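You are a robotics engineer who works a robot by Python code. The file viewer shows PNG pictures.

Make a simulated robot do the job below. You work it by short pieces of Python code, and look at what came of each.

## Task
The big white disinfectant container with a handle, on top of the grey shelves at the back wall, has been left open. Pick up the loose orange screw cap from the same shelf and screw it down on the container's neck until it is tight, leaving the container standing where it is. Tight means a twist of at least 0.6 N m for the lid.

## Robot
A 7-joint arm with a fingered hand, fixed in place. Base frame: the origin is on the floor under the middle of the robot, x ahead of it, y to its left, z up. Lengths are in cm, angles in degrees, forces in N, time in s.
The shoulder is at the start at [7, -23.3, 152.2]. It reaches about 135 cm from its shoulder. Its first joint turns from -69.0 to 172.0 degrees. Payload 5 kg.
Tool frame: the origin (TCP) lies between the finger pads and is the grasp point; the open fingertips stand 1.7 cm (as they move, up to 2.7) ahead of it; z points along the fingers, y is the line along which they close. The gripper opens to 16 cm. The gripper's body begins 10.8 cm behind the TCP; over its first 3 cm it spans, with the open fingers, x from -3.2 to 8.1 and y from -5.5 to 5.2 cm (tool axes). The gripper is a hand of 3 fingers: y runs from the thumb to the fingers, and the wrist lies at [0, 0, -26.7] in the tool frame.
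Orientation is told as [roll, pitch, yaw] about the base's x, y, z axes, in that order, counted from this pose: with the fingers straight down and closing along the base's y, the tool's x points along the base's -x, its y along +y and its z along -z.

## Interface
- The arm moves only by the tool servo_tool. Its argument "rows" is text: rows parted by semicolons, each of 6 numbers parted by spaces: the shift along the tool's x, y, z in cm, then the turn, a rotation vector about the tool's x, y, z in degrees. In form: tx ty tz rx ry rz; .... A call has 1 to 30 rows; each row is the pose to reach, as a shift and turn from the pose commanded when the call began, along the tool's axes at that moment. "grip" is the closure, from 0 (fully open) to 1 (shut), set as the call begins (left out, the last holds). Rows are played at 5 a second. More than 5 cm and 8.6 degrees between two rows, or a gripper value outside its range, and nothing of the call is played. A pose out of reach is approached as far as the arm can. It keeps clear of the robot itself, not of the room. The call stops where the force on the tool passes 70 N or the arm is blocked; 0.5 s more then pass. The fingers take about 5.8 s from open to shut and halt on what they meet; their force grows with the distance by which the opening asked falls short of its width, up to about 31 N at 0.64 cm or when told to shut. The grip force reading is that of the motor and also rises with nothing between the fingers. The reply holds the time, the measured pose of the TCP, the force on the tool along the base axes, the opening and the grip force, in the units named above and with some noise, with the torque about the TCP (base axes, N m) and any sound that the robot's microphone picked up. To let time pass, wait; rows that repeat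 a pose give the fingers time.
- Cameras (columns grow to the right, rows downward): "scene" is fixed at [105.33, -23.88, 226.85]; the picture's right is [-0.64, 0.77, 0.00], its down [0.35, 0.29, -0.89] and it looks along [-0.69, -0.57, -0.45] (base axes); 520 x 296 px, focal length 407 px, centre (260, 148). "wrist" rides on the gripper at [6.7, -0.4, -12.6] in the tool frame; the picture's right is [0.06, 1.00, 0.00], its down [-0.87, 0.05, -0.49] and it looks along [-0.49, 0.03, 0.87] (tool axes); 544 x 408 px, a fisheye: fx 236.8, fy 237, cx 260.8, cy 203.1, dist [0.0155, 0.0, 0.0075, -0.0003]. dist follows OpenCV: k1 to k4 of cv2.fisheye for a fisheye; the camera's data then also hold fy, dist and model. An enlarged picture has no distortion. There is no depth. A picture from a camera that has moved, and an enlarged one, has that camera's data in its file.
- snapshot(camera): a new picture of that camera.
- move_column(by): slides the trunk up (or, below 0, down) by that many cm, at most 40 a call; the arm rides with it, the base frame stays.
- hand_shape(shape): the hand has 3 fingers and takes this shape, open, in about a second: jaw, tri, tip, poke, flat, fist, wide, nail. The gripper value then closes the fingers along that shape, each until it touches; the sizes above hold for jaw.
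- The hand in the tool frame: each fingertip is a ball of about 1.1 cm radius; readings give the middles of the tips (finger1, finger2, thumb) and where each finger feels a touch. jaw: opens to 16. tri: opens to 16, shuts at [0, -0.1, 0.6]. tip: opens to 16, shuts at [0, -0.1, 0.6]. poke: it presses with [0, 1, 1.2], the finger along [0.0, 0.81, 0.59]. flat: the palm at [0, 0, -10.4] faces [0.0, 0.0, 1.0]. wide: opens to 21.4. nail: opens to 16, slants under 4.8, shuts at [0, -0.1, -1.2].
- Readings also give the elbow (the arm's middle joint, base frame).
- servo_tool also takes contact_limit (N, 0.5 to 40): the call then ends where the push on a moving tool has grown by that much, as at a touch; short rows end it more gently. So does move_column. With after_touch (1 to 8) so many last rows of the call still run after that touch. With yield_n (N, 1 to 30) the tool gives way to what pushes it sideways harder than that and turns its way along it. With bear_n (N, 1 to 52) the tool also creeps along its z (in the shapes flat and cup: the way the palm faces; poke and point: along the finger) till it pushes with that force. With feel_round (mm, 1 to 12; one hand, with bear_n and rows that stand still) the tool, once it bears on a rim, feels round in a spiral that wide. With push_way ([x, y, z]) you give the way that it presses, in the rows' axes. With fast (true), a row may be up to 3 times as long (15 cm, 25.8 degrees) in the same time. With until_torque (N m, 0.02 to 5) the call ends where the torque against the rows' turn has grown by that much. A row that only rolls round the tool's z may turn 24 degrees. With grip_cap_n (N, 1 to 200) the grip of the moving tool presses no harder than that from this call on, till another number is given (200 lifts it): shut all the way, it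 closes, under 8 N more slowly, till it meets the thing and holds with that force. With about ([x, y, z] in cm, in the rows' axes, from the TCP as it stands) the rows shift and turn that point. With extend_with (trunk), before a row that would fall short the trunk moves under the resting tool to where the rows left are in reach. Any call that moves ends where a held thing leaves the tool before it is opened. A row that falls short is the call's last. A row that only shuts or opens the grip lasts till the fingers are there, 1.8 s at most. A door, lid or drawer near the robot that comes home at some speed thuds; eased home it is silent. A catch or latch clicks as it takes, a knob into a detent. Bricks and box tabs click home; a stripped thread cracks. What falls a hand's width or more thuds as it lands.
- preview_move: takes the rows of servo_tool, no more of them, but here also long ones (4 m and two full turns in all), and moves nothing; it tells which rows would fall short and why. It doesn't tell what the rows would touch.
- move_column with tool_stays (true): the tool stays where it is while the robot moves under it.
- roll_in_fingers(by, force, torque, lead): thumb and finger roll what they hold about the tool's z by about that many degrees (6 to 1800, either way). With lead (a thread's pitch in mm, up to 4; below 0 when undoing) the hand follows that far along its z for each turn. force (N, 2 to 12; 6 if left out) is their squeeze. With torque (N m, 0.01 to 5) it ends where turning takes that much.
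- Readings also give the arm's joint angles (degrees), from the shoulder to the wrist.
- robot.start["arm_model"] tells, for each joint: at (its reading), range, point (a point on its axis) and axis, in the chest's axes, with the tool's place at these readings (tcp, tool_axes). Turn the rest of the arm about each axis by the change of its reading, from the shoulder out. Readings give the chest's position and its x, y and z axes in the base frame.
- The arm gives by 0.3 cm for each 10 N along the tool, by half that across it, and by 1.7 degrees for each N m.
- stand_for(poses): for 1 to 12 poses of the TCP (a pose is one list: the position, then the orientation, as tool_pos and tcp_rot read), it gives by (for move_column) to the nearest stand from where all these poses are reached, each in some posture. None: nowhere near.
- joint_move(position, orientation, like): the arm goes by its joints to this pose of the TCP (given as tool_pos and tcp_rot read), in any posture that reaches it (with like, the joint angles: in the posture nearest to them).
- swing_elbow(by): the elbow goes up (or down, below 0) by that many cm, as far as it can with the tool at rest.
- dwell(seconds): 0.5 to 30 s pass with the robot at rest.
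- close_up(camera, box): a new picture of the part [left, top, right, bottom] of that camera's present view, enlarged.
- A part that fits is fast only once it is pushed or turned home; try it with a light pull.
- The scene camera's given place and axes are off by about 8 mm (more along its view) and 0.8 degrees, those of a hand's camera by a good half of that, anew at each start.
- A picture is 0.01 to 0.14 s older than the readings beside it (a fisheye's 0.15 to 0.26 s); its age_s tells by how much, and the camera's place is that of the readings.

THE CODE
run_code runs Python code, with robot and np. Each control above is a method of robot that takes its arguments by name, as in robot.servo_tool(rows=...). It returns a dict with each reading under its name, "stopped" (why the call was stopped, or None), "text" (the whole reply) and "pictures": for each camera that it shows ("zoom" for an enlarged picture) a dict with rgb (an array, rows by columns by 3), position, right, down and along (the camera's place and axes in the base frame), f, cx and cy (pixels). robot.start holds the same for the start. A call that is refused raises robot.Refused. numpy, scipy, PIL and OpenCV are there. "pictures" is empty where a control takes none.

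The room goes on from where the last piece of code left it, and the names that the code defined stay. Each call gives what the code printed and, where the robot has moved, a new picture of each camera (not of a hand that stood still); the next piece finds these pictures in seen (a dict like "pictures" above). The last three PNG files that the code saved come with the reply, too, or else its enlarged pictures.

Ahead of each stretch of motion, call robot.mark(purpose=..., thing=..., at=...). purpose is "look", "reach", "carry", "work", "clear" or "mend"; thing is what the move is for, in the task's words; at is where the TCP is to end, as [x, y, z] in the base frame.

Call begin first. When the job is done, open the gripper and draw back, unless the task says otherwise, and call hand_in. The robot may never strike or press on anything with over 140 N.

Request:
begin()

```text
The code runs in /workdir/runs/start0.
clock: 0.0
tool_pos: [61.05, -37.4, 198.34]
tcp_rot: [-0.1, 0.0, 0.0]
contact_force: [0.4, -0.5, 0.4]
wrist_torque: [-0.02, 0.0, 0.0]
gripper_width: 15.98
gripper_force: 0.1
shape: jaw
fingertips: [[1.54, 9.01, 0.73], [-1.43, 9.03, 0.64], [-0.03, -9.24, 0.6]]
joint angles: [167.2, -13.2, 146.4, 68.1, -46.2, 115.2, 15.1]
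elbow: [22.18, -12.67, 205.12]
trunk travel left (down, up): [-91.2, 2.8]
chest position: [0.44, -0.33, 152.15]
chest axes: [[1.0, 0.0, -0.003], [0.0, 1.0, 0.0024], [0.003, -0.0024, 1.0]]
at 0 s; pictures: scene, wrist
```

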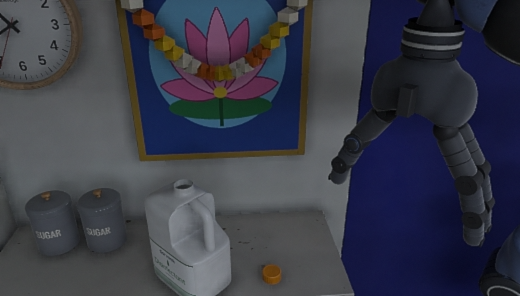

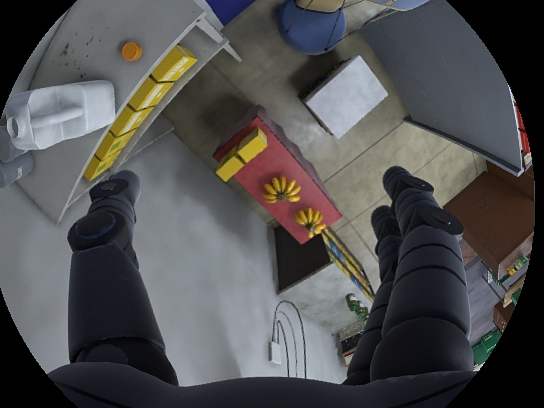

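```python
import json
s=robot.start
for k,v in s.items():
    if k!='pictures': print(k, v)
for c,p in s['pictures'].items():
    print(c,{k:v for k,v in p.items() if k!='rgb'})
a=robot.close_up(camera='scene',box=[130,160,310,296])
b=robot.close_up(camera='scene',box=[150,165,230,215])
c=robot.close_up(camera='scene',box=[235,250,315,296])
for r in (a,b,c):
    print({k:(v if k!='rgb' else v.shape) for k,v in r['pictures']['zoom'].items()})
```

```text
stopped None
text clock: 0.0
tool_pos: [61.05, -37.4, 198.34]
tcp_rot: [-0.1, 0.0, 0.0]
contact_force: [0.4, -0.5, 0.4]
wrist_torque: [-0.02, 0.0, 0.0]
gripper_width: 15.98
gripper_force: 0.1
shape: jaw
fingertips: [[1.54, 9.01, 0.73], [-1.43, 9.03, 0.64], [-0.03, -9.24, 0.6]]
joint angles: [167.2, -13.2, 146.4, 68.1, -46.2, 115.2, 15.1]
elbow: [22.18, -12.67, 205.12]
trunk travel left (down, up): [-91.2, 2.8]
chest position: [0.44, -0.33, 152.15]
chest axes: [[1.0, 0.0, -0.003], [0.0, 1.0, 0.0024], [0.003, -0.0024, 1.0]]
clock 0.0
tool_pos [61.05, -37.4, 198.34]
tcp_rot [-0.1, 0.0, 0.0]
contact_force [0.4, -0.5, 0.4]
wrist_torque [-0.02, 0.0, 0.0]
gripper_width 15.98
gripper_force 0.1
shape jaw
fingertips [[1.54, 9.01, 0.73], [-1.43, 9.03, 0.64], [-0.03, -9.24, 0.6]]
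joint angles [167.2, -13.2, 146.4, 68.1, -46.2, 115.2, 15.1]
elbow [22.18, -12.67, 205.12]
trunk travel left (down, up) [-91.2, 2.8]
chest position [0.44, -0.33, 152.15]
chest axes [[1.0, 0.0, -0.003], [0.0, 1.0, 0.0024], [0.003, -0.0024, 1.0]]
arm_model {'at': [167.23, -13.18, 146.35, 68.14, -46.2, 115.19, 15.13], 'range': [[-66.0, 170.0], [-23.0, 147.0], [-147.0, 147.0], [2.0, 144.0], [-84.0, 84.0], [-115.0, 115.0], [-172.0, 172.0]], 'point': [[6.54, -14.17, 0.11], [6.54, -22.96, 0.13], [10.12, -19.08, 16.13], [21.64, -12.06, 53.25], [57.62, -28.1, 69.41], [59.83, -36.31, 73.46], [59.85, -36.34, 67.96]], 'axis': [[0.0, -1.0, 0.0024], [0.9759, -0.0005, -0.2181], [0.2123, 0.2303, 0.9497], [0.4993, 0.8098, -0.308], [-0.1157, 0.4147, 0.9026], [0.9653, 0.261, 0.0039], [0.0052, -0.0042, -1.0]], 'slides': [False, False, False, False, False, False, False], 'tcp': [59.96, -36.42, 46.79], 'tool_axes': [[-1.0, 0.0001, -0.0052], [0.0001, 1.0, -0.0042], [0.0052, -0.0042, -1.0]]}
scene {'position': array([105.33, -23.88, 226.85]), 'right': array([-0.6387,  0.7695,  0.    ]), 'down': array([ 0.3465,  0.2876, -0.8929]), 'along': array([-0.687 , -0.5703, -0.4503]), 'f': 406.6, 'cx': 260.0, 'cy': 148.0, 'age_s': 0.102}
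wrist {'position': array([ 54.41, -37.66, 210.99]), 'right': array([-0.0623,  0.9981,  0.0011]), 'down': array([0.8698, 0.0538, 0.4904]), 'along': array([ 0.4894,  0.0314, -0.8715]), 'f': 236.8, 'cx': 260.8, 'cy': 203.1, 'fy': 237.0, 'dist': array([ 0.0155,  0.    ,  0.0075, -0.0003]), 'model': 'fisheye', 'age_s': 0.247}
{'position': array([105.33, -23.88, 226.85]), 'right': array([-0.6387,  0.7695,  0.    ]), 'down': array([ 0.3465,  0.2876, -0.8929]), 'along': array([-0.687 , -0.5703, -0.4503]), 'f': 885.0, 'cx': 347.1, 'cy': -26.1, 'age_s': 0.102, 'rgb': (296, 520, 3)}
{'position': array([105.33, -23.88, 226.85]), 'right': array([-0.6387,  0.7695,  0.    ]), 'down': array([ 0.3465,  0.2876, -0.8929]), 'along': array([-0.687 , -0.5703, -0.4503]), 'f': 2407.2, 'cx': 674.4, 'cy': -100.6, 'age_s': 0.102, 'rgb': (296, 520, 3)}
{'position': array([105.33, -23.88, 226.85]), 'right': array([-0.6387,  0.7695,  0.    ]), 'down': array([ 0.3465,  0.2876, -0.8929]), 'along': array([-0.687 , -0.5703, -0.4503]), 'f': 2616.6, 'cx': 163.5, 'cy': -656.3, 'age_s': 0.102, 'rgb': (296, 520, 3)}
at 0 s; pictures: 002_zoom.png, 003_zoom.png, 004_zoom.png
```

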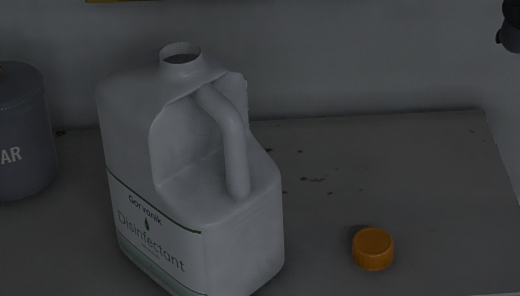

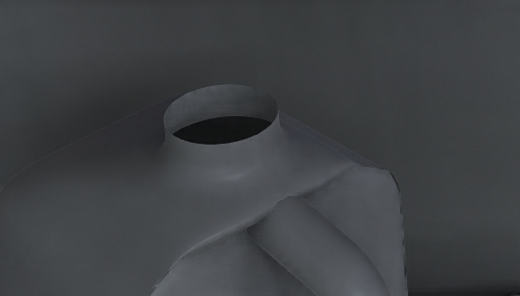

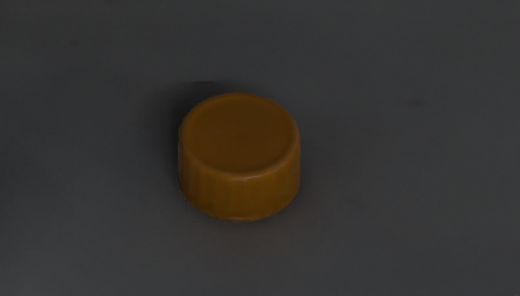

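```python
Z0={'ov':a['pictures']['zoom'],'neck':b['pictures']['zoom'],'cap':c['pictures']['zoom']}
d=robot.close_up(camera='wrist',box=[0,20,180,180])
e=robot.close_up(camera='wrist',box=[106,30,156,70])
f=robot.close_up(camera='wrist',box=[0,100,60,155])
W0={'ov':d['pictures']['zoom'],'cap':e['pictures']['zoom'],'neck':f['pictures']['zoom']}
for r in (d,e,f):
    print({k:(v if k!='rgb' else v.shape) for k,v in r['pictures']['zoom'].items()})
```

```text
{'position': array([ 54.41, -37.66, 210.99]), 'right': array([-0.0623,  0.9981,  0.0011]), 'down': array([0.8698, 0.0538, 0.4904]), 'along': array([ 0.4894,  0.0314, -0.8715]), 'f': 266.3, 'cx': 570.8, 'cy': 570.8, 'age_s': 0.247, 'rgb': (544, 544, 3)}
{'position': array([ 54.41, -37.66, 210.99]), 'right': array([-0.0623,  0.9981,  0.0011]), 'down': array([0.8698, 0.0538, 0.4904]), 'along': array([ 0.4894,  0.0314, -0.8715]), 'f': 1284.3, 'cx': 1225.5, 'cy': 1389.1, 'age_s': 0.247, 'rgb': (544, 544, 3)}
{'position': array([ 54.41, -37.66, 210.99]), 'right': array([-0.0623,  0.9981,  0.0011]), 'down': array([0.8698, 0.0538, 0.4904]), 'along': array([ 0.4894,  0.0314, -0.8715]), 'f': 290.2, 'cx': 622.3, 'cy': 622.3, 'age_s': 0.247, 'rgb': (544, 544, 3)}
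at 0 s; pictures: 005_zoom.png, 006_zoom.png, 007_zoom.png
```

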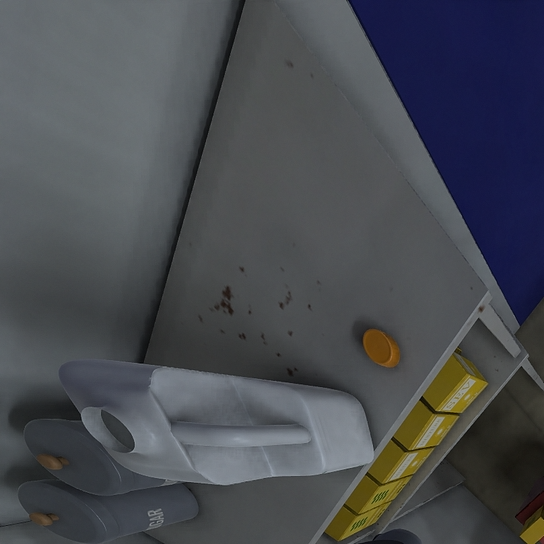

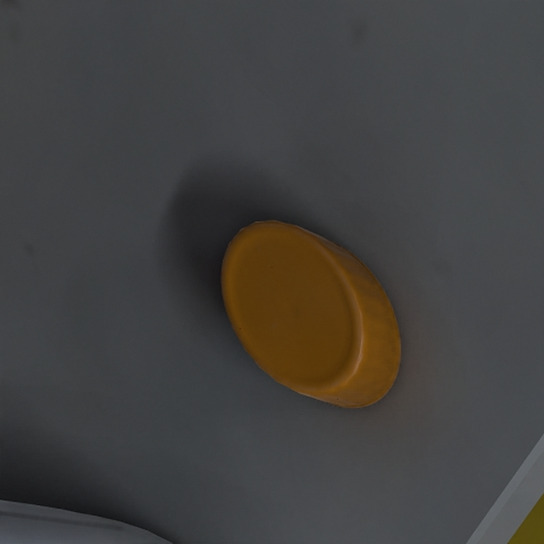

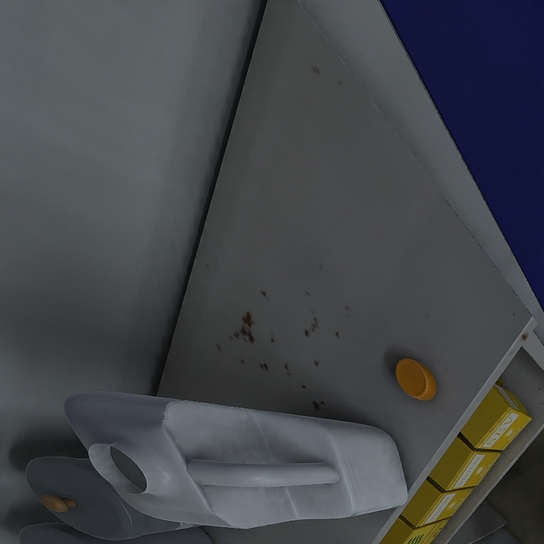

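```python
def ray(p,u,v):
    if p.get('model')=='fisheye':
        import cv2
        K=np.array([[p['f'],0,p['cx']],[0,p['fy'],p['cy']],[0,0,1]])
        xy=cv2.fisheye.undistortPoints(np.array([[[u,v]]],float),K,np.array(p['dist']))[0,0]
    else:
        xy=[(u-p['cx'])/p['f'],(v-p['cy'])/p['f']]
    d=np.array(p['right'])*xy[0]+np.array(p['down'])*xy[1]+np.array(p['along'])
    return np.array(p['position'],float),d/np.linalg.norm(d)
def tri(*rays):
    A=np.zeros((3,3));b=np.zeros(3)
    for o,d in rays:
        M=np.eye(3)-np.outer(d,d);A+=M;b+=M@o
    x=np.linalg.solve(A,b)
    return x,[float(np.linalg.norm(np.cross(x-o,d))) for o,d in rays]
def onz(r,z):
    o,d=r;return o+d*(z-o[2])/d[2]
def proj(p,X):
    X=np.atleast_2d(X)-np.array(p['position'])
    x=X@p['right'];y=X@p['down'];z=X@p['along']
    if p.get('model')=='fisheye':
        r=np.hypot(x,y);th=np.arctan2(r,z);k=p['dist']
        td=th*(1+k[0]*th**2+k[1]*th**4+k[2]*th**6+k[3]*th**8)
        return np.c_[p['cx']+p['f']*td*x/r,p['cy']+p['fy']*td*y/r]
    return np.c_[p['cx']+p['f']*x/z,p['cy']+p['f']*y/z]
np.set_printoptions(precision=2,suppress=True)
print('cap top',tri(ray(Z0['cap'],239,133),ray(W0['cap'],292,306)))
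print('neck top',tri(ray(Z0['neck'],221,114),ray(W0['neck'],118,468)))
print('neck top',tri(ray(Z0['neck'],221,114),ray(W0['ov'],107,429)))
print('stain',tri(ray(Z0['ov'],303,178),ray(W0['ov'],291,334)))
print('stain',tri(ray(Z0['ov'],471,131),ray(W0['ov'],290,64)))
for z in (152,154,156):
  print(z,[onz(ray(W0['ov'],*q),z) for q in [(488,291),(320,533),(245,0),(145,360),(280,5)]])
  print(z,[onz(ray(Z0['ov'],*q),z) for q in [(484,109),(519,205),(60,131),(250,294),(284,262),(120,248)]])
```

```text
cap top (array([ 45.84, -69.53, 155.6 ]), [0.018762193668713907, 0.018762193668733194])
neck top (array([ 58.09, -84.69, 180.15]), [0.027045549605615494, 0.027045549605657266])
neck top (array([ 58.07, -84.72, 180.16]), [0.052577003920740294, 0.052577003920763164])
stain (array([ 45.7 , -80.1 , 158.83]), [0.007022159332066034, 0.00702215933206355])
stain (array([ 19.58, -73.23, 153.82]), [0.008446941175262568, 0.008446941175270914])
152 [array([ 37.18, -51.93, 152.  ]), array([ 81.  , -95.03, 152.  ]), array([ 14.59, -77.67, 152.  ]), array([  49.76, -112.81,  152.  ]), array([ 14.65, -73.79, 152.  ])]
152 [array([ 11.81, -75.86, 152.  ]), array([ 26.42, -61.74, 152.  ]), array([  53.9 , -118.41,  152.  ]), array([ 57.74, -77.19, 152.  ]), array([ 51.93, -77.57, 152.  ]), array([ 62.51, -93.77, 152.  ])]
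154 [array([ 37.77, -51.44, 154.  ]), array([ 80.09, -93.08, 154.  ]), array([ 15.94, -76.32, 154.  ]), array([  49.91, -110.27,  154.  ]), array([ 15.99, -72.57, 154.  ])]
154 [array([ 14.31, -74.47, 154.  ]), array([ 28.52, -60.73, 154.  ]), array([  55.28, -115.88,  154.  ]), array([ 59.02, -75.76, 154.  ]), array([ 53.35, -76.14, 154.  ]), array([ 63.66, -91.9 , 154.  ])]
156 [array([ 38.35, -50.96, 156.  ]), array([ 79.19, -91.14, 156.  ]), array([ 17.29, -74.96, 156.  ]), array([  50.07, -107.72,  156.  ]), array([ 17.34, -71.34, 156.  ])]
156 [array([ 16.81, -73.08, 156.  ]), array([ 30.63, -59.72, 156.  ]), array([  56.65, -113.36,  156.  ]), array([ 60.29, -74.34, 156.  ]), array([ 54.78, -74.7 , 156.  ]), array([ 64.8 , -90.04, 156.  ])]
at 0 s; pictures: none, as the robot has not moved
```

```python
import cv2
from PIL import Image
from scipy.spatial.transform import Rotation as Rot
from scipy.optimize import least_squares
def circ(c,r,n=90,ax=None):
    t=np.linspace(0,2*np.pi,n,endpoint=False)
    if ax is None: e1,e2=np.array([1,0,0.]),np.array([0,1,0.])
    else:
        ax=np.array(ax)/np.linalg.norm(ax); e1=np.cross([0,1,0],ax);e1/=np.linalg.norm(e1);e2=np.cross(ax,e1)
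    return np.array(c)+r*(np.outer(np.cos(t),e1)+np.outer(np.sin(t),e2))
def show(p,name,curves=(),gain=2.0,sc=2):
    im=np.clip(p['rgb'].astype(float)*gain,0,255).astype(np.uint8)
    im=cv2.resize(im,None,fx=sc,fy=sc,interpolation=cv2.INTER_CUBIC)
    cols=[(0,255,0),(255,0,0),(0,200,255),(255,0,255),(255,255,0)]
    for i,C in enumerate(curves):
        for u,v in proj(p,C):
            cv2.circle(im,(int(round(u*sc)),int(round(v*sc))),1,cols[i%5],-1)
    Image.fromarray(im).save(name)
def omask(p):
    im=cv2.GaussianBlur(p['rgb'],(3,3),0).astype(float)
    m=((im[...,0]-im[...,2])>0.4*im[...,0])&(im[...,0]>22)&(im[...,1]<0.78*im[...,0])
    n,l,st,_=cv2.connectedComponentsWithStats(m.astype(np.uint8))
    return (l==1+np.argmax(st[1:,4])).astype(np.uint8)
def outline(p):
    cs,_=cv2.findContours(omask(p),cv2.RETR_EXTERNAL,cv2.CHAIN_APPROX_NONE)
    return max(cs,key=len)[:,0,:].astype(float)+0.5
ang=np.linspace(0,2*np.pi,48,endpoint=False);DIR=np.c_[np.cos(ang),np.sin(ang)]
def supp(P): return (P@DIR.T).max(0)
def capfit(views,x0):
    S=[supp(outline(p))+0.4 for p in views]
    def res(x):
        pts=np.r_[circ(x[:3],x[3]-0.15),circ(x[:3]-[0,0,0.15],x[3]),circ(x[:3]-[0,0,x[4]],x[3])]
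        return np.concatenate([(supp(proj(p,pts))-s) for p,s in zip(views,S)])
    r=least_squares(res,np.array(x0,float),loss='soft_l1')
    return r.x,np.std(r.fun)
x,e_=capfit([Z0['cap'],W0['cap']],[45.84,-69.53,155.6,2.2,2.2]);print(x,e_)
show(Z0['cap'],'a.png',[circ(x[:3],x[3]),circ(x[:3]-[0,0,x[4]],x[3])])
show(Z0['neck'],'b.png',[circ([58.09,-84.69,180.15],2.07)])
print(robot.stand_for(poses=[[45.8,-69.5,155.4,0,0,0],[45.8,-69.5,186,0,0,40],[58.1,-84.7,186,0,0,140],[58.1,-84.7,181,0,0,140],[58.1,-84.7,181,0,0,-140]]))
```

```text
[ 45.97 -69.43 155.78   2.32   2.23] 0.49659249979894354
{'stopped': None, 'text': 'by: 0.0', 'by': 0.0, 'pictures': {}}
at 0 s; pictures: scene, wrist, a.png, b.png
```

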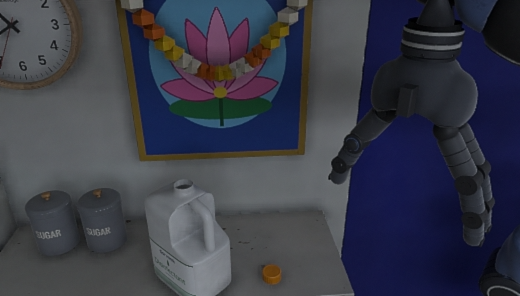

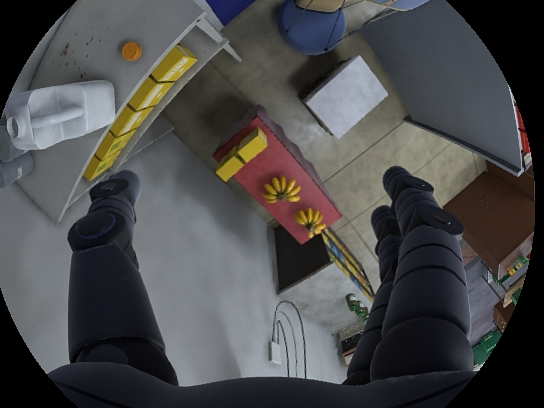

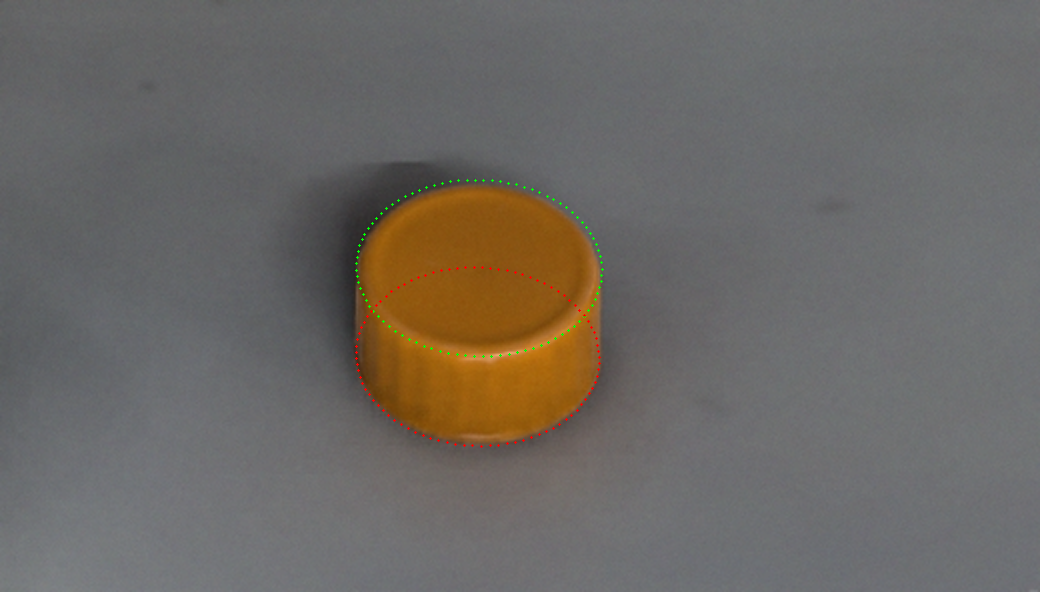

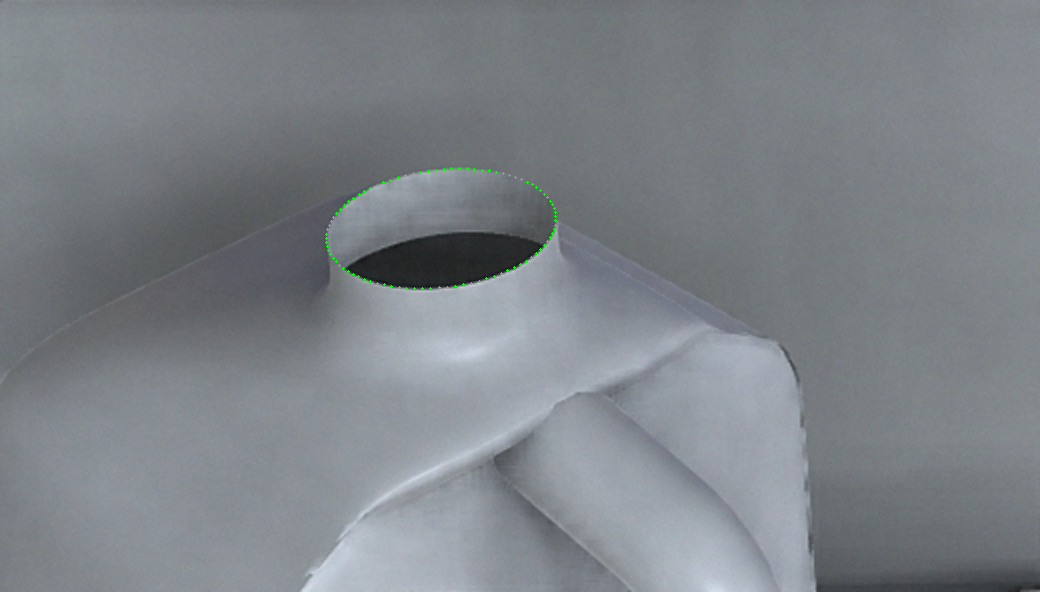

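```python
print('handle foot',tri(ray(Z0['ov'],238,190),ray(W0['ov'],303,435)))
print('top right corner',tri(ray(Z0['ov'],243,75),ray(W0['ov'],160,367)))
print('handle top',tri(ray(Z0['ov'],205,86),ray(W0['ov'],172,428)))
print('base',[onz(ray(W0['ov'],*q),153.6) for q in [(373,455),(360,405),(345,392)]])
R0=np.diag([-1.,1,-1])
def Rof(rpy): return Rot.from_euler('xyz',rpy,degrees=True).as_matrix()@R0
last=robot.start
def rows_for(poses,ref=None):
    ref=ref or last
    p0=np.array(ref['tool_pos']);Rr=Rof(ref['tcp_rot'])
    out=[]
    for P in poses:
        t=Rr.T@(np.array(P[:3])-p0)
        rv=Rot.from_matrix(Rr.T@Rof(P[3:])).as_rotvec(degrees=True)
        out.append(' '.join('%.3f'%v for v in np.r_[t,rv]))
    return '; '.join(out)
def ease(n):
    s=np.arange(1,n+1)/n
    return 0.35*s+0.65*(3*s**2-2*s**3)
def bez(ctrl,s):
    c=[np.array(q,float) for q in ctrl]
    while len(c)>1: c=[a*(1-s)+b*s for a,b in zip(c[:-1],c[1:])]
    return c[0]
def cur(): return list(last['tool_pos'])+list(last['tcp_rot'])
path=[bez([cur(),[47,-66,182,0,0,12],[45.9,-69.45,163,0,0,20]],s) for s in ease(18)]
print(np.round(np.linalg.norm(np.diff(np.array(path)[:,:3],axis=0),axis=1),1))
print(robot.preview_move(rows=rows_for(path))['text'])
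more=[[45.9,-69.45,156,0,0,20],[45.9,-69.45,175,0,0,20],[48,-72,187,0,0,60],[58.1,-84.7,186,0,0,130],[58.1,-84.7,181,0,0,130],[58.1,-84.7,181,0,0,40],[58.1,-84.7,181,0,0,-50],[58.1,-84.7,181,0,0,-140],[58.1,-84.7,181,0,0,-175]]
print(robot.preview_move(rows=rows_for(path+more))['text'])
```

```text
handle foot (array([ 58.65, -76.82, 167.19]), [0.12107163475710106, 0.12107163475712314])
top right corner (array([ 52.1 , -82.19, 175.33]), [0.174705970074503, 0.17470597007448435])
handle top (array([ 57.85, -81.66, 177.41]), [0.0605364738110147, 0.06053647381102638])
base [array([ 62.73, -76.43, 153.6 ]), array([ 54.27, -76.26, 153.6 ]), array([ 52.41, -78.3 , 153.6 ])]
[2.5 3.1 3.5 3.8 3.9 4.  3.9 3.8 3.6 3.3 3.1 2.8 2.5 2.1 1.8 1.4 1. ]
would fall short: row 8, 9, 10, 11, 12, 13, 14, 15, 16, 17, 18 (row 8: joint 1, 3, 5 at its end (1 is at the shoulder); short by 1.1 cm and 1.0 degrees; another posture of the arm reaches the last pose; with extend_with the robot looks for a place from which the rows are in reach)
fingertips at the last pose, as now bent (base frame): [[41.3, -61.2, 162.4], [44.1, -60.2, 162.4], [48.9, -77.8, 162.6]]
would fall short: row 8, 9, 10, 11, 12, 13, 14, 15, 16, 17, 18, 19, 20, 21 (row 8: joint 1, 3, 5 at its end (1 is at the shoulder); short by 1.1 cm and 1.0 degrees; another posture of the arm reaches the last pose; with extend_with the robot looks for a place from which the rows are in reach)
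fingertips at the last pose, as now bent (base frame): [[60.3, -93.3, 180.4], [57.3, -93.5, 180.4], [57.2, -75.3, 180.6]]
at 0 s; pictures: scene, wrist
```

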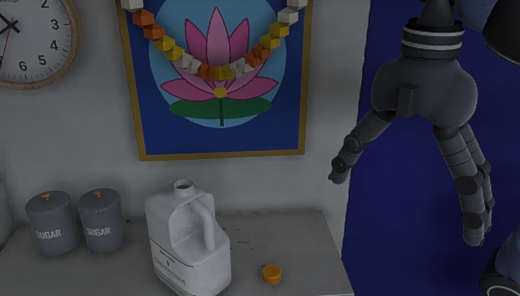

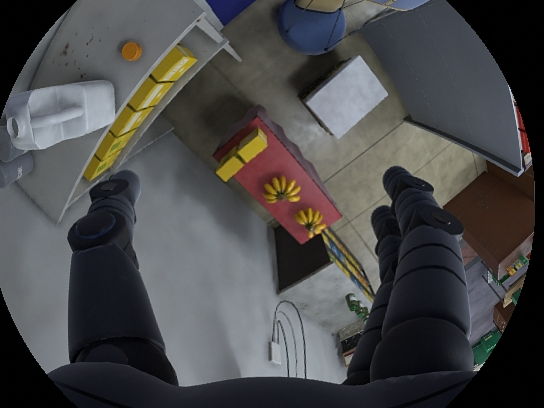

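```python
AM=robot.start['arm_model']
q0=np.array(AM['at']);PT=np.array(AM['point']);AX=np.array(AM['axis']);AX/=np.linalg.norm(AX,axis=1)[:,None];RG=np.array(AM['range'])
def fk(q,rd=None,full=False):
    rd=rd or last
    R=np.eye(3);t=np.zeros(3);pts=[]
    for i in range(7):
        pts.append(R@PT[i]+t)
        Ri=Rot.from_rotvec(AX[i]*np.radians(q[i]-q0[i])).as_matrix()
        t=t+R@(PT[i]-Ri@PT[i]);R=R@Ri
    C=np.array(rd['chest axes']).T;c=np.array(rd['chest position'])
    p=C@(R@np.array(AM['tcp'])+t)+c;Rt=C@R@np.array(AM['tool_axes']).T
    if full: return p,Rt,np.array(pts)@C.T+c
    return p,Rt
print(fk(q0,full=True))
def ik(P,qi,w=0.0,qref=None):
    Rd=Rof(P[3:]);qref=qi if qref is None else qref
    def res(q):
        p,R=fk(q)
        return np.r_[p-P[:3],Rot.from_matrix(R@Rd.T).as_rotvec(degrees=True)*0.5,w*(q-qref)]
    r=least_squares(res,np.clip(qi,RG[:,0]+.01,RG[:,1]-.01),bounds=(RG[:,0],RG[:,1]),max_nfev=60)
    return r.x,np.linalg.norm(r.fun[:6])
rng=np.random.default_rng(0)
for P in ([45.9,-69.45,163,0,0,20],[45.9,-69.45,156,0,0,20],[48,-72,185,0,0,60],[58.1,-84.7,183,0,0,120]):
    print(P);sol=[]
    for k in range(30):
        q,e_=ik(np.array(P,float),q0 if k==0 else rng.uniform(RG[:,0],RG[:,1]))
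        if e_<0.05: sol.append(q)
    for q in sorted(sol,key=lambda q:q[2]): print(np.round(q),np.round(fk(q,full=True)[2][3]))
```

```text
(array([ 60.54, -36.86, 198.67]), array([[-1.,  0.,  0.],
       [ 0.,  1., -0.],
       [-0., -0., -1.]]), array([[  6.98, -14.5 , 152.21],
       [  6.98, -23.29, 152.21],
       [ 10.61, -19.45, 168.2 ],
       [ 22.24, -12.52, 205.31],
       [ 58.27, -28.6 , 221.32],
       [ 60.49, -36.82, 225.34],
       [ 60.49, -36.83, 219.84]]))
[45.9, -69.45, 163, 0, 0, 20]
[  9. 147. -16. 101. -74.  54. -14.] [  3. -55. 199.]
[ 10. 142. -10. 100. -84.  50. -17.] [  3. -59. 196.]
[ 10. 142. -10. 100. -84.  50. -17.] [  3. -59. 196.]
[ 10. 141. -10. 100. -84.  50. -17.] [  3. -59. 196.]
[142.  -2.  88. 100.  81.  51.  56.] [ 42. -25. 197.]
[145.  -2.  91. 101.  76.  54.  55.] [ 39. -25. 198.]
[166.   1. 118. 105.  28.  65.  34.] [ 22. -28. 206.]
[167.   1. 119. 105.  26.  65.  33.] [ 21. -28. 206.]
[45.9, -69.45, 156, 0, 0, 20]
[  9. 146. -20. 108. -63.  50.  -5.] [  3. -56. 198.]
[ 10. 144. -18. 107. -67.  49.  -6.] [  3. -57. 197.]
[ 10. 143. -17. 107. -69.  48.  -7.] [  3. -58. 196.]
[ 12. 134.  -9. 106. -83.  43. -10.] [  2. -64. 191.]
[ 13. 134.  -9. 106. -83.  43. -10.] [  2. -64. 191.]
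[ 13. 134.  -9. 106. -84.  43. -10.] [  2. -64. 190.]
[ 13. 133.  -9. 106. -84.  43. -11.] [  2. -64. 190.]
[ 13. 133.  -9. 106. -84.  43. -11.] [  2. -64. 190.]
[133.  -1.  83. 106.  83.  43.  51.] [ 48. -26. 191.]
[133.  -2.  84. 106.  83.  43.  51.] [ 48. -26. 191.]
[134.  -2.  85. 106.  81.  44.  50.] [ 47. -25. 192.]
[135.  -2.  86. 106.  80.  44.  50.] [ 47. -25. 192.]
[165.   3. 120. 110.  21.  58.  29.] [ 23. -30. 206.]
[169.   6. 126. 111.  10.  58.  24.] [ 19. -32. 206.]
[48, -72, 185, 0, 0, 60]
[164.   7. 131.  72. -72.  98. -90.] [ 24. -33. 205.]
[168.   7. 135.  75. -61.  94. -76.] [ 21. -33. 206.]
[168.   7. 135.  75. -60.  94. -76.] [ 21. -33. 206.]
[58.1, -84.7, 183, 0, 0, 120]
[-15. 144. -29.  45.  62. 114. -11.] [ 22. -58. 194.]
[-15. 144. -29.  45.  62. 114. -10.] [ 22. -58. 194.]
[-15. 144. -28.  45.  62. 115. -10.] [ 22. -58. 194.]
[-15. 144. -28.  45.  63. 115. -10.] [ 22. -58. 194.]
[ 150.   19.  126.   48.  -56.  107. -139.] [ 35. -44. 196.]
[163.  21. 133.  57.   8.  96. -72.] [ 25. -46. 201.]
[164.  27. 136.  52.  43. 101. -37.] [ 23. -51. 198.]
[164.  29. 139.  50.  50. 104. -29.] [ 23. -53. 197.]
[164.  30. 140.  49.  52. 105. -26.] [ 23. -54. 197.]
at 0 s; pictures: none, as the robot has not moved
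```

```python
def ik5(P,q5,qi):
    Rd=Rof(P[3:]);idx=[0,1,2,3,5,6]
    def res(x):
        q=np.zeros(7);q[idx]=x;q[4]=q5
        p,R=fk(q)
        return np.r_[p-P[:3],Rot.from_matrix(R@Rd.T).as_rotvec(degrees=True)*0.5]
    r=least_squares(res,np.array(qi,float)[idx]);q=np.zeros(7);q[idx]=r.x;q[4]=q5
    return q,np.linalg.norm(r.fun)
for P in ([45.9,-69.45,156,0,0,20],[45.9,-69.45,164,0,0,20],[45.9,-69.45,175,0,0,20],[48,-72,183,0,0,60],[52,-77,186,0,0,60],[58.1,-84.7,186,0,0,120],[58.1,-84.7,181,0,0,120]):
    print(P);q=np.array([150,10,120,80,0,80,0.])
    for q5 in (-80,-60,-40,-20,0,20,40,60,80):
        q,e_=ik5(np.array(P,float),q5,q)
        print('  ',np.round(q),round(e_,2),'ok' if np.all(q>=RG[:,0])and np.all(q<=RG[:,1]) else '--',np.round(fk(q,full=True)[2][3]))
```

```text
[45.9, -69.45, 156, 0, 0, 20]
   [192.  44. 169. 106. -80.  44. -10.] 0.0 -- [  2. -63. 192.]
   [189.  32. 158. 108. -60.  51.  -4.] 0.0 -- [  3. -54. 199.]
   [184.  23. 149. 110. -40.  55.   3.] 0.0 -- [  6. -47. 203.]
   [179.  15. 140. 110. -20.  58.  12.] 0.0 -- [ 11. -40. 206.]
   [173.   8. 131. 111.   0.  58.  20.] 0.0 -- [ 16. -34. 207.]
   [166.   3. 121. 110.  20.  58.  29.] 0.0 ok [ 23. -30. 206.]
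   [157.  -0. 111. 110.  40.  55.  37.] 0.0 ok [ 30. -27. 203.]
   [147.  -2.  99. 108.  60.  51.  44.] 0.0 ok [ 38. -25. 199.]
   [135.  -2.  86. 106.  80.  44.  50.] 0.0 ok [ 47. -25. 192.]
[45.9, -69.45, 164, 0, 0, 20]
   [189.  35. 167. 100. -80.  53. -17.] 0.0 -- [  3. -56. 198.]
   [187.  25. 156. 102. -60.  60.  -9.] 0.0 -- [  5. -48. 203.]
   [184.  17. 147. 104. -40.  64.  -0.] 0.0 -- [  7. -42. 205.]
   [180.  11. 139. 105. -20.  66.  10.] 0.0 -- [ 10. -36. 207.]
   [175.   6. 130. 105.   0.  67.  20.] 0.0 -- [ 14. -32. 207.]
   [169.   2. 122. 105.  20.  66.  30.] 0.0 ok [ 19. -29. 207.]
   [163.  -0. 112. 104.  40.  64.  40.] 0.0 ok [ 25. -26. 205.]
   [154.  -2. 102. 102.  60.  60.  50.] 0.0 ok [ 32. -25. 203.]
   [144.  -2.  89. 100.  80.  53.  57.] 0.0 ok [ 40. -25. 198.]
[45.9, -69.45, 175, 0, 0, 20]
   [183.  21. 159.  89. -80.  69. -31.] 0.0 -- [  8. -45. 204.]
   [181.  15. 150.  92. -60.  75. -20.] 0.0 -- [  9. -39. 206.]
   [180.  10. 143.  94. -40.  77.  -7.] 0.0 -- [ 10. -35. 207.]
   [179.   6. 137.  95. -20.  79.   7.] 0.0 -- [ 11. -32. 208.]
   [177.   4. 130.  96.   0.  79.  20.] 0.0 -- [ 13. -30. 208.]
   [174.   2. 124.  95.  20.  79.  34.] 0.0 -- [ 15. -29. 208.]
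   [170.   1. 117.  94.  40.  77.  47.] 0.0 -- [ 18. -28. 207.]
   [165.   1. 110.  92.  60.  75.  60.] 0.0 ok [ 22. -28. 206.]
   [159.   1. 101.  89.  80.  69.  71.] 0.0 ok [ 28. -28. 204.]
[48, -72, 183, 0, 0, 60]
   [166.   9. 136.  73. -80.  93. -94.] 0.0 ok [ 23. -35. 205.]
   [171.   9. 139.  78. -60.  89. -72.] 0.0 -- [ 19. -34. 206.]
   [173.   8. 137.  81. -40.  89. -54.] 0.0 -- [ 16. -33. 207.]
   [174.   7. 134.  83. -20.  89. -37.] 0.0 -- [ 15. -32. 207.]
   [175.   6. 130.  83.   0.  89. -20.] 0.0 -- [ 15. -32. 207.]
   [174.   7. 127.  83.  20.  89.  -3.] 0.0 -- [ 15. -33. 207.]
   [174.   8. 124.  81.  40.  89.  14.] 0.0 -- [ 15. -34. 207.]
   [173.  10. 123.  78.  60.  89.  32.] 0.0 -- [ 16. -37. 206.]
   [173.  15. 126.  73.  80.  93.  55.] 0.0 -- [ 16. -41. 205.]
[52, -77, 186, 0, 0, 60]
   [ 151.    9.  116.   62.  -80.  113. -110.] 1.78 ok [ 35. -35. 200.]
   [159.  10. 127.  63. -60. 102. -82.] 0.0 ok [ 29. -36. 202.]
   [165.  11. 132.  67. -40.  96. -58.] 0.0 ok [ 24. -37. 204.]
   [168.  11. 132.  70. -20.  94. -39.] 0.0 ok [ 21. -37. 205.]
   [170.  12. 131.  71.   0.  94. -20.] 0.0 ok [ 19. -38. 205.]
   [171.  13. 130.  70.  20.  94.  -1.] 0.0 -- [ 18. -39. 205.]
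   [172.  16. 130.  67.  40.  96.  18.] 0.0 -- [ 17. -42. 204.]
   [173.  22. 136.  63.  60. 102.  42.] 0.0 -- [ 16. -47. 202.]
   [176.  30. 147.  62.  80. 113.  70.] 1.78 -- [ 14. -53. 200.]
[58.1, -84.7, 186, 0, 0, 120]
   [ 144.   16.  113.   47.  -80.  119. -170.] 4.16 -- [ 39. -42. 194.]
   [ 142.   19.  110.   39.  -60.  125. -153.] 0.0 -- [ 40. -45. 192.]
   [ 153.   19.  128.   47.  -40.  106. -122.] 0.0 ok [ 32. -44. 198.]
   [ 158.   19.  132.   51.  -20.  101. -100.] 0.0 ok [ 28. -45. 200.]
   [161.  21. 133.  53.   0. 100. -80.] 0.0 ok [ 26. -46. 200.]
   [163.  24. 135.  51.  20. 101. -60.] 0.0 ok [ 24. -48. 200.]
   [164.  28. 140.  47.  40. 106. -38.] 0.0 ok [ 23. -52. 198.]
   [163.  39. 163.  39.  60. 125.  -7.] 0.0 -- [ 23. -60. 192.]
   [167.  37. 156.  47.  80. 119.  10.] 4.15 -- [ 20. -59. 194.]
[58.1, -84.7, 181, 0, 0, 120]
   [ 142.   17.  115.   49.  -80.  118. -170.] 2.06 -- [ 40. -43. 193.]
   [ 150.   19.  128.   50.  -60.  105. -142.] 0.0 ok [ 35. -44. 196.]
   [ 157.   19.  134.   56.  -40.   96. -119.] 0.0 ok [ 30. -44. 199.]
   [160.  19. 134.  59. -20.  94. -99.] 0.0 ok [ 27. -44. 200.]
   [162.  20. 133.  60.   0.  93. -80.] 0.0 ok [ 25. -45. 201.]
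   [163.  22. 132.  59.  20.  94. -62.] 0.0 ok [ 24. -47. 200.]
   [164.  25. 133.  56.  40.  96. -42.] 0.0 ok [ 23. -50. 199.]
   [164.  31. 141.  50.  60. 105. -18.] 0.0 ok [ 22. -55. 196.]
   [166.  39. 156.  49.  80. 118.  10.] 2.05 -- [ 20. -60. 193.]
at 0 s; pictures: none, as the robot has not moved
```

```python
for mid in ([55,-58,172],[57,-60,168],[60,-58,165],[60,-50,165]):
    path=[bez([cur(),mid+[0,0,10],[45.9,-69.45,162,0,0,20]],s) for s in ease(18)]
    print(mid,robot.preview_move(rows=rows_for(path))['text'].split('\n')[0])
    more=[[45.9,-69.45,156,0,0,20],[46.5,-69,162,0,0,20],[51,-67,172,0,0,40],[55,-70,182,0,0,70],[57,-77,186,0,0,110],[58.1,-84.7,186,0,0,150],[58.1,-84.7,181,0,0,150],[58.1,-84.7,181,0,0,40],[58.1,-84.7,181,0,0,-50],[58.1,-84.7,181,0,0,-100],[58.1,-84.7,181,0,0,-140]]
    print('   ',robot.preview_move(rows=rows_for(path+more))['text'].split('\n')[0])
```

```text
[55, -58, 172] would fall short: row 7, 8, 9, 10, 11, 12, 13, 14, 15, 16, 17, 18 (row 7: joint 5, 6 at its end (1 is at the shoulder); short by 4.2 cm and 1.0 degrees; another posture of the arm reaches the last pose; with extend_with the robot looks for a place from which the rows are in reach)
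    would fall short: row 7, 8, 9, 10, 11, 12, 13, 14, 15, 16, 17, 18, 19, 20, 21, 22 (row 7: joint 5, 6 at its end (1 is at the shoulder); short by 4.2 cm and 1.0 degrees; another posture of the arm reaches the last pose; with extend_with the robot looks for a place from which the rows are in reach)
[57, -60, 168] would fall short: row 6, 7, 8, 9, 10, 11, 12, 13, 14, 15, 16, 17, 18 (row 6: joint 3, 5 at its end (1 is at the shoulder); short by 2.9 cm and 1.0 degrees; another posture of the arm reaches the last pose; with extend_with the robot looks for a place from which the rows are in reach)
    would fall short: row 6, 7, 8, 9, 10, 11, 12, 13, 14, 15, 16, 17, 18, 19, 20, 21, 22 (row 6: joint 3, 5 at its end (1 is at the shoulder); short by 2.9 cm and 1.0 degrees; another posture of the arm reaches the last pose; with extend_with the robot looks for a place from which the rows are in reach)
[60, -58, 165] would fall short: row 6, 7, 8, 9, 10, 11, 12, 13, 14, 15, 16, 17, 18 (row 6: joint 3, 5 at its end (1 is at the shoulder); short by 4.1 cm and 1.0 degrees; another posture of the arm reaches the last pose; with extend_with the robot looks for a place from which the rows are in reach)
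    would fall short: row 6, 7, 8, 9, 10, 11, 12, 13, 14, 15, 16, 17, 18, 19, 20, 21, 22 (row 6: joint 3, 5 at its end (1 is at the shoulder); short by 4.1 cm and 1.0 degrees; another posture of the arm reaches the last pose; with extend_with the robot looks for a place from which the rows are in reach)
[60, -50, 165] would fall short: row 6, 7, 8, 9, 10, 11, 12, 13, 14, 15, 16, 17, 18 (row 6: joint 3, 5 at its end (1 is at the shoulder); short by 4.0 cm and 1.0 degrees; another posture of the arm reaches the last pose; with extend_with the robot looks for a place from which the rows are in reach)
    would fall short: row 6, 7, 8, 9, 10, 11, 12, 13, 14, 15, 16, 17, 18, 19, 20, 21, 22 (row 6: joint 3, 5 at its end (1 is at the shoulder); short by 4.0 cm and 1.0 degrees; another posture of the arm reaches the last pose; with extend_with the robot looks for a place from which the rows are in reach)
at 0 s; pictures: scene, wrist
```

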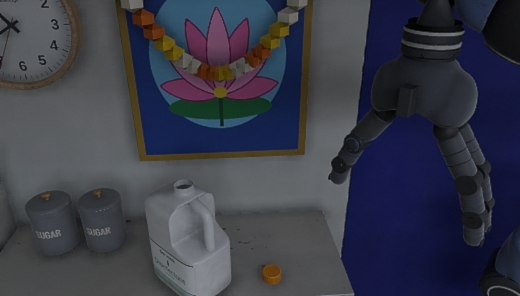

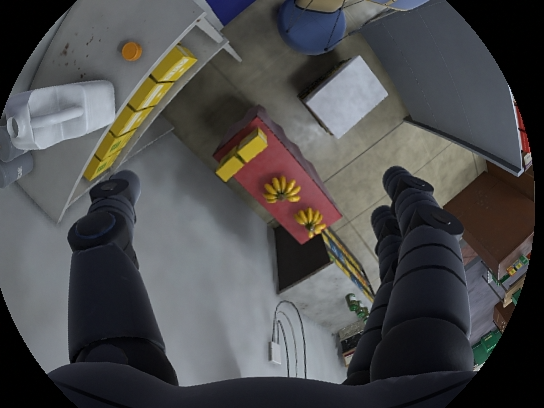

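```python
Pg=np.array([45.9,-69.45,165,0,0,0.])
qg,_=ik5(Pg,35,[163,0,112,104,40,64,60]);print(qg)
for s in np.linspace(0,1,11):
    p,R=fk(q0+(qg-q0)*s)
    print(round(s,1),p,'thumb',p+R@[0,-10.4,1],'z',R[:,2])
```

```text
[165.14   0.07 115.02 103.43  35.    66.16  58.41]
0.0 [ 60.54 -36.86 198.67] thumb [ 60.54 -47.26 197.69] z [ 0. -0. -1.]
0.1 [ 58.87 -43.02 196.27] thumb [ 58.63 -53.45 195.85] z [-0.07 -0.05 -1.  ]
0.2 [ 57.17 -48.73 193.67] thumb [ 56.84 -59.17 193.72] z [-0.13 -0.1  -0.99]
0.3 [ 55.49 -53.92 190.8 ] thumb [ 55.18 -64.35 191.21] z [-0.17 -0.13 -0.98]
0.4 [ 53.86 -58.5  187.63] thumb [ 53.63 -68.93 188.26] z [-0.19 -0.15 -0.97]
0.5 [ 52.28 -62.4  184.16] thumb [ 52.17 -72.83 184.87] z [-0.2  -0.16 -0.97]
0.6 [ 50.78 -65.54 180.42] thumb [ 50.79 -75.96 181.07] z [-0.19 -0.16 -0.97]
0.7 [ 49.36 -67.83 176.5 ] thumb [ 49.46 -78.27 176.94] z [-0.16 -0.14 -0.98]
0.8 [ 48.06 -69.25 172.51] thumb [ 48.19 -79.7  172.62] z [-0.12 -0.11 -0.99]
0.9 [ 46.9  -69.78 168.62] thumb [ 46.99 -80.22 168.25] z [-0.07 -0.06 -1.  ]
1.0 [ 45.9  -69.45 165.  ] thumb [ 45.9  -79.85 164.  ] z [ 0.  0. -1.]
at 0 s; pictures: none, as the robot has not moved
```

```python
Pg=np.array([45.6,-67.3,165,0,0,0.])
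qg,_=ik5(Pg,35,qg);print(qg)
robot.mark(purpose='reach',thing='orange screw cap',at=[45.9,-69.45,156.0])
last=robot.joint_move(position=list(Pg[:3]),orientation=[0,0,0],like=[float(v) for v in qg])
print(last['text'])
```

```text
[165.79  -1.87 115.53 105.64  35.    65.81  58.88]
clock: 4.1
tool_pos: [45.58, -67.15, 164.98]
tcp_rot: [0.0, 0.2, 0.2]
contact_force: [0.4, -0.5, -0.1]
wrist_torque: [0.03, 0.01, 0.02]
gripper_width: 15.99
gripper_force: 0.1
shape: jaw
fingertips: [[1.49, 8.96, 0.54], [-1.54, 9.0, 0.61], [-0.03, -9.24, 0.6]]
joint angles: [165.8, -3.0, 114.8, 106.3, 36.3, 65.8, 59.4]
elbow: [22.45, -23.78, 206.72]
trunk travel left (down, up): [-91.2, 2.8]
chest position: [0.41, -0.55, 152.13]
chest axes: [[1.0, 0.0, -0.0023], [0.0, 1.0, 0.0037], [0.0023, -0.0037, 1.0]]
at 4 s; pictures: scene, wrist
```

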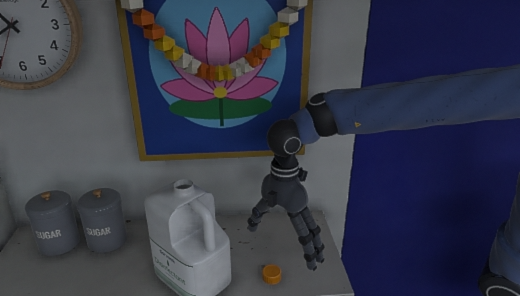

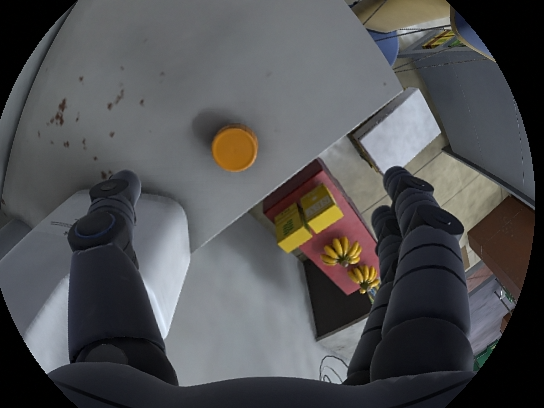

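```python
rd1=last
W1={'full':seen['wrist'],'cap':robot.close_up(camera='wrist',box=[195,108,275,188])['pictures']['zoom'],
    'st':robot.close_up(camera='wrist',box=[30,50,180,200])['pictures']['zoom']}
Z1={'hand':robot.close_up(camera='scene',box=[230,195,345,290])['pictures']['zoom']}
print(capfit([Z0['cap'],W1['cap']],x))
print(capfit([W0['cap'],W1['cap']],x))
print(capfit([Z0['cap'],W0['cap'],W1['cap']],x))
Rt=Rof(last['tcp_rot']);tips=np.array(last['fingertips'])@Rt.T+last['tool_pos']
show(Z1['hand'],'a.png',[circ(t,1.1,ax=t-Z1['hand']['position']) for t in tips])
show(W1['st'],'b.png',gain=1.5)
show(W1['cap'],'c.png',[circ(x[:3],x[3]),circ(x[:3]-[0,0,x[4]],x[3])],gain=1.5)
```

```text
(array([ 45.66, -69.78, 155.39,   2.31,   2.27]), np.float64(1.4936527768252224))
(array([ 45.8 , -69.84, 154.88,   2.38,   2.07]), np.float64(1.2292704672771009))
(array([ 45.75, -69.81, 155.08,   2.35,   2.1 ]), np.float64(3.3607882265807505))
at 4 s; pictures: a.png, b.png, c.png
```

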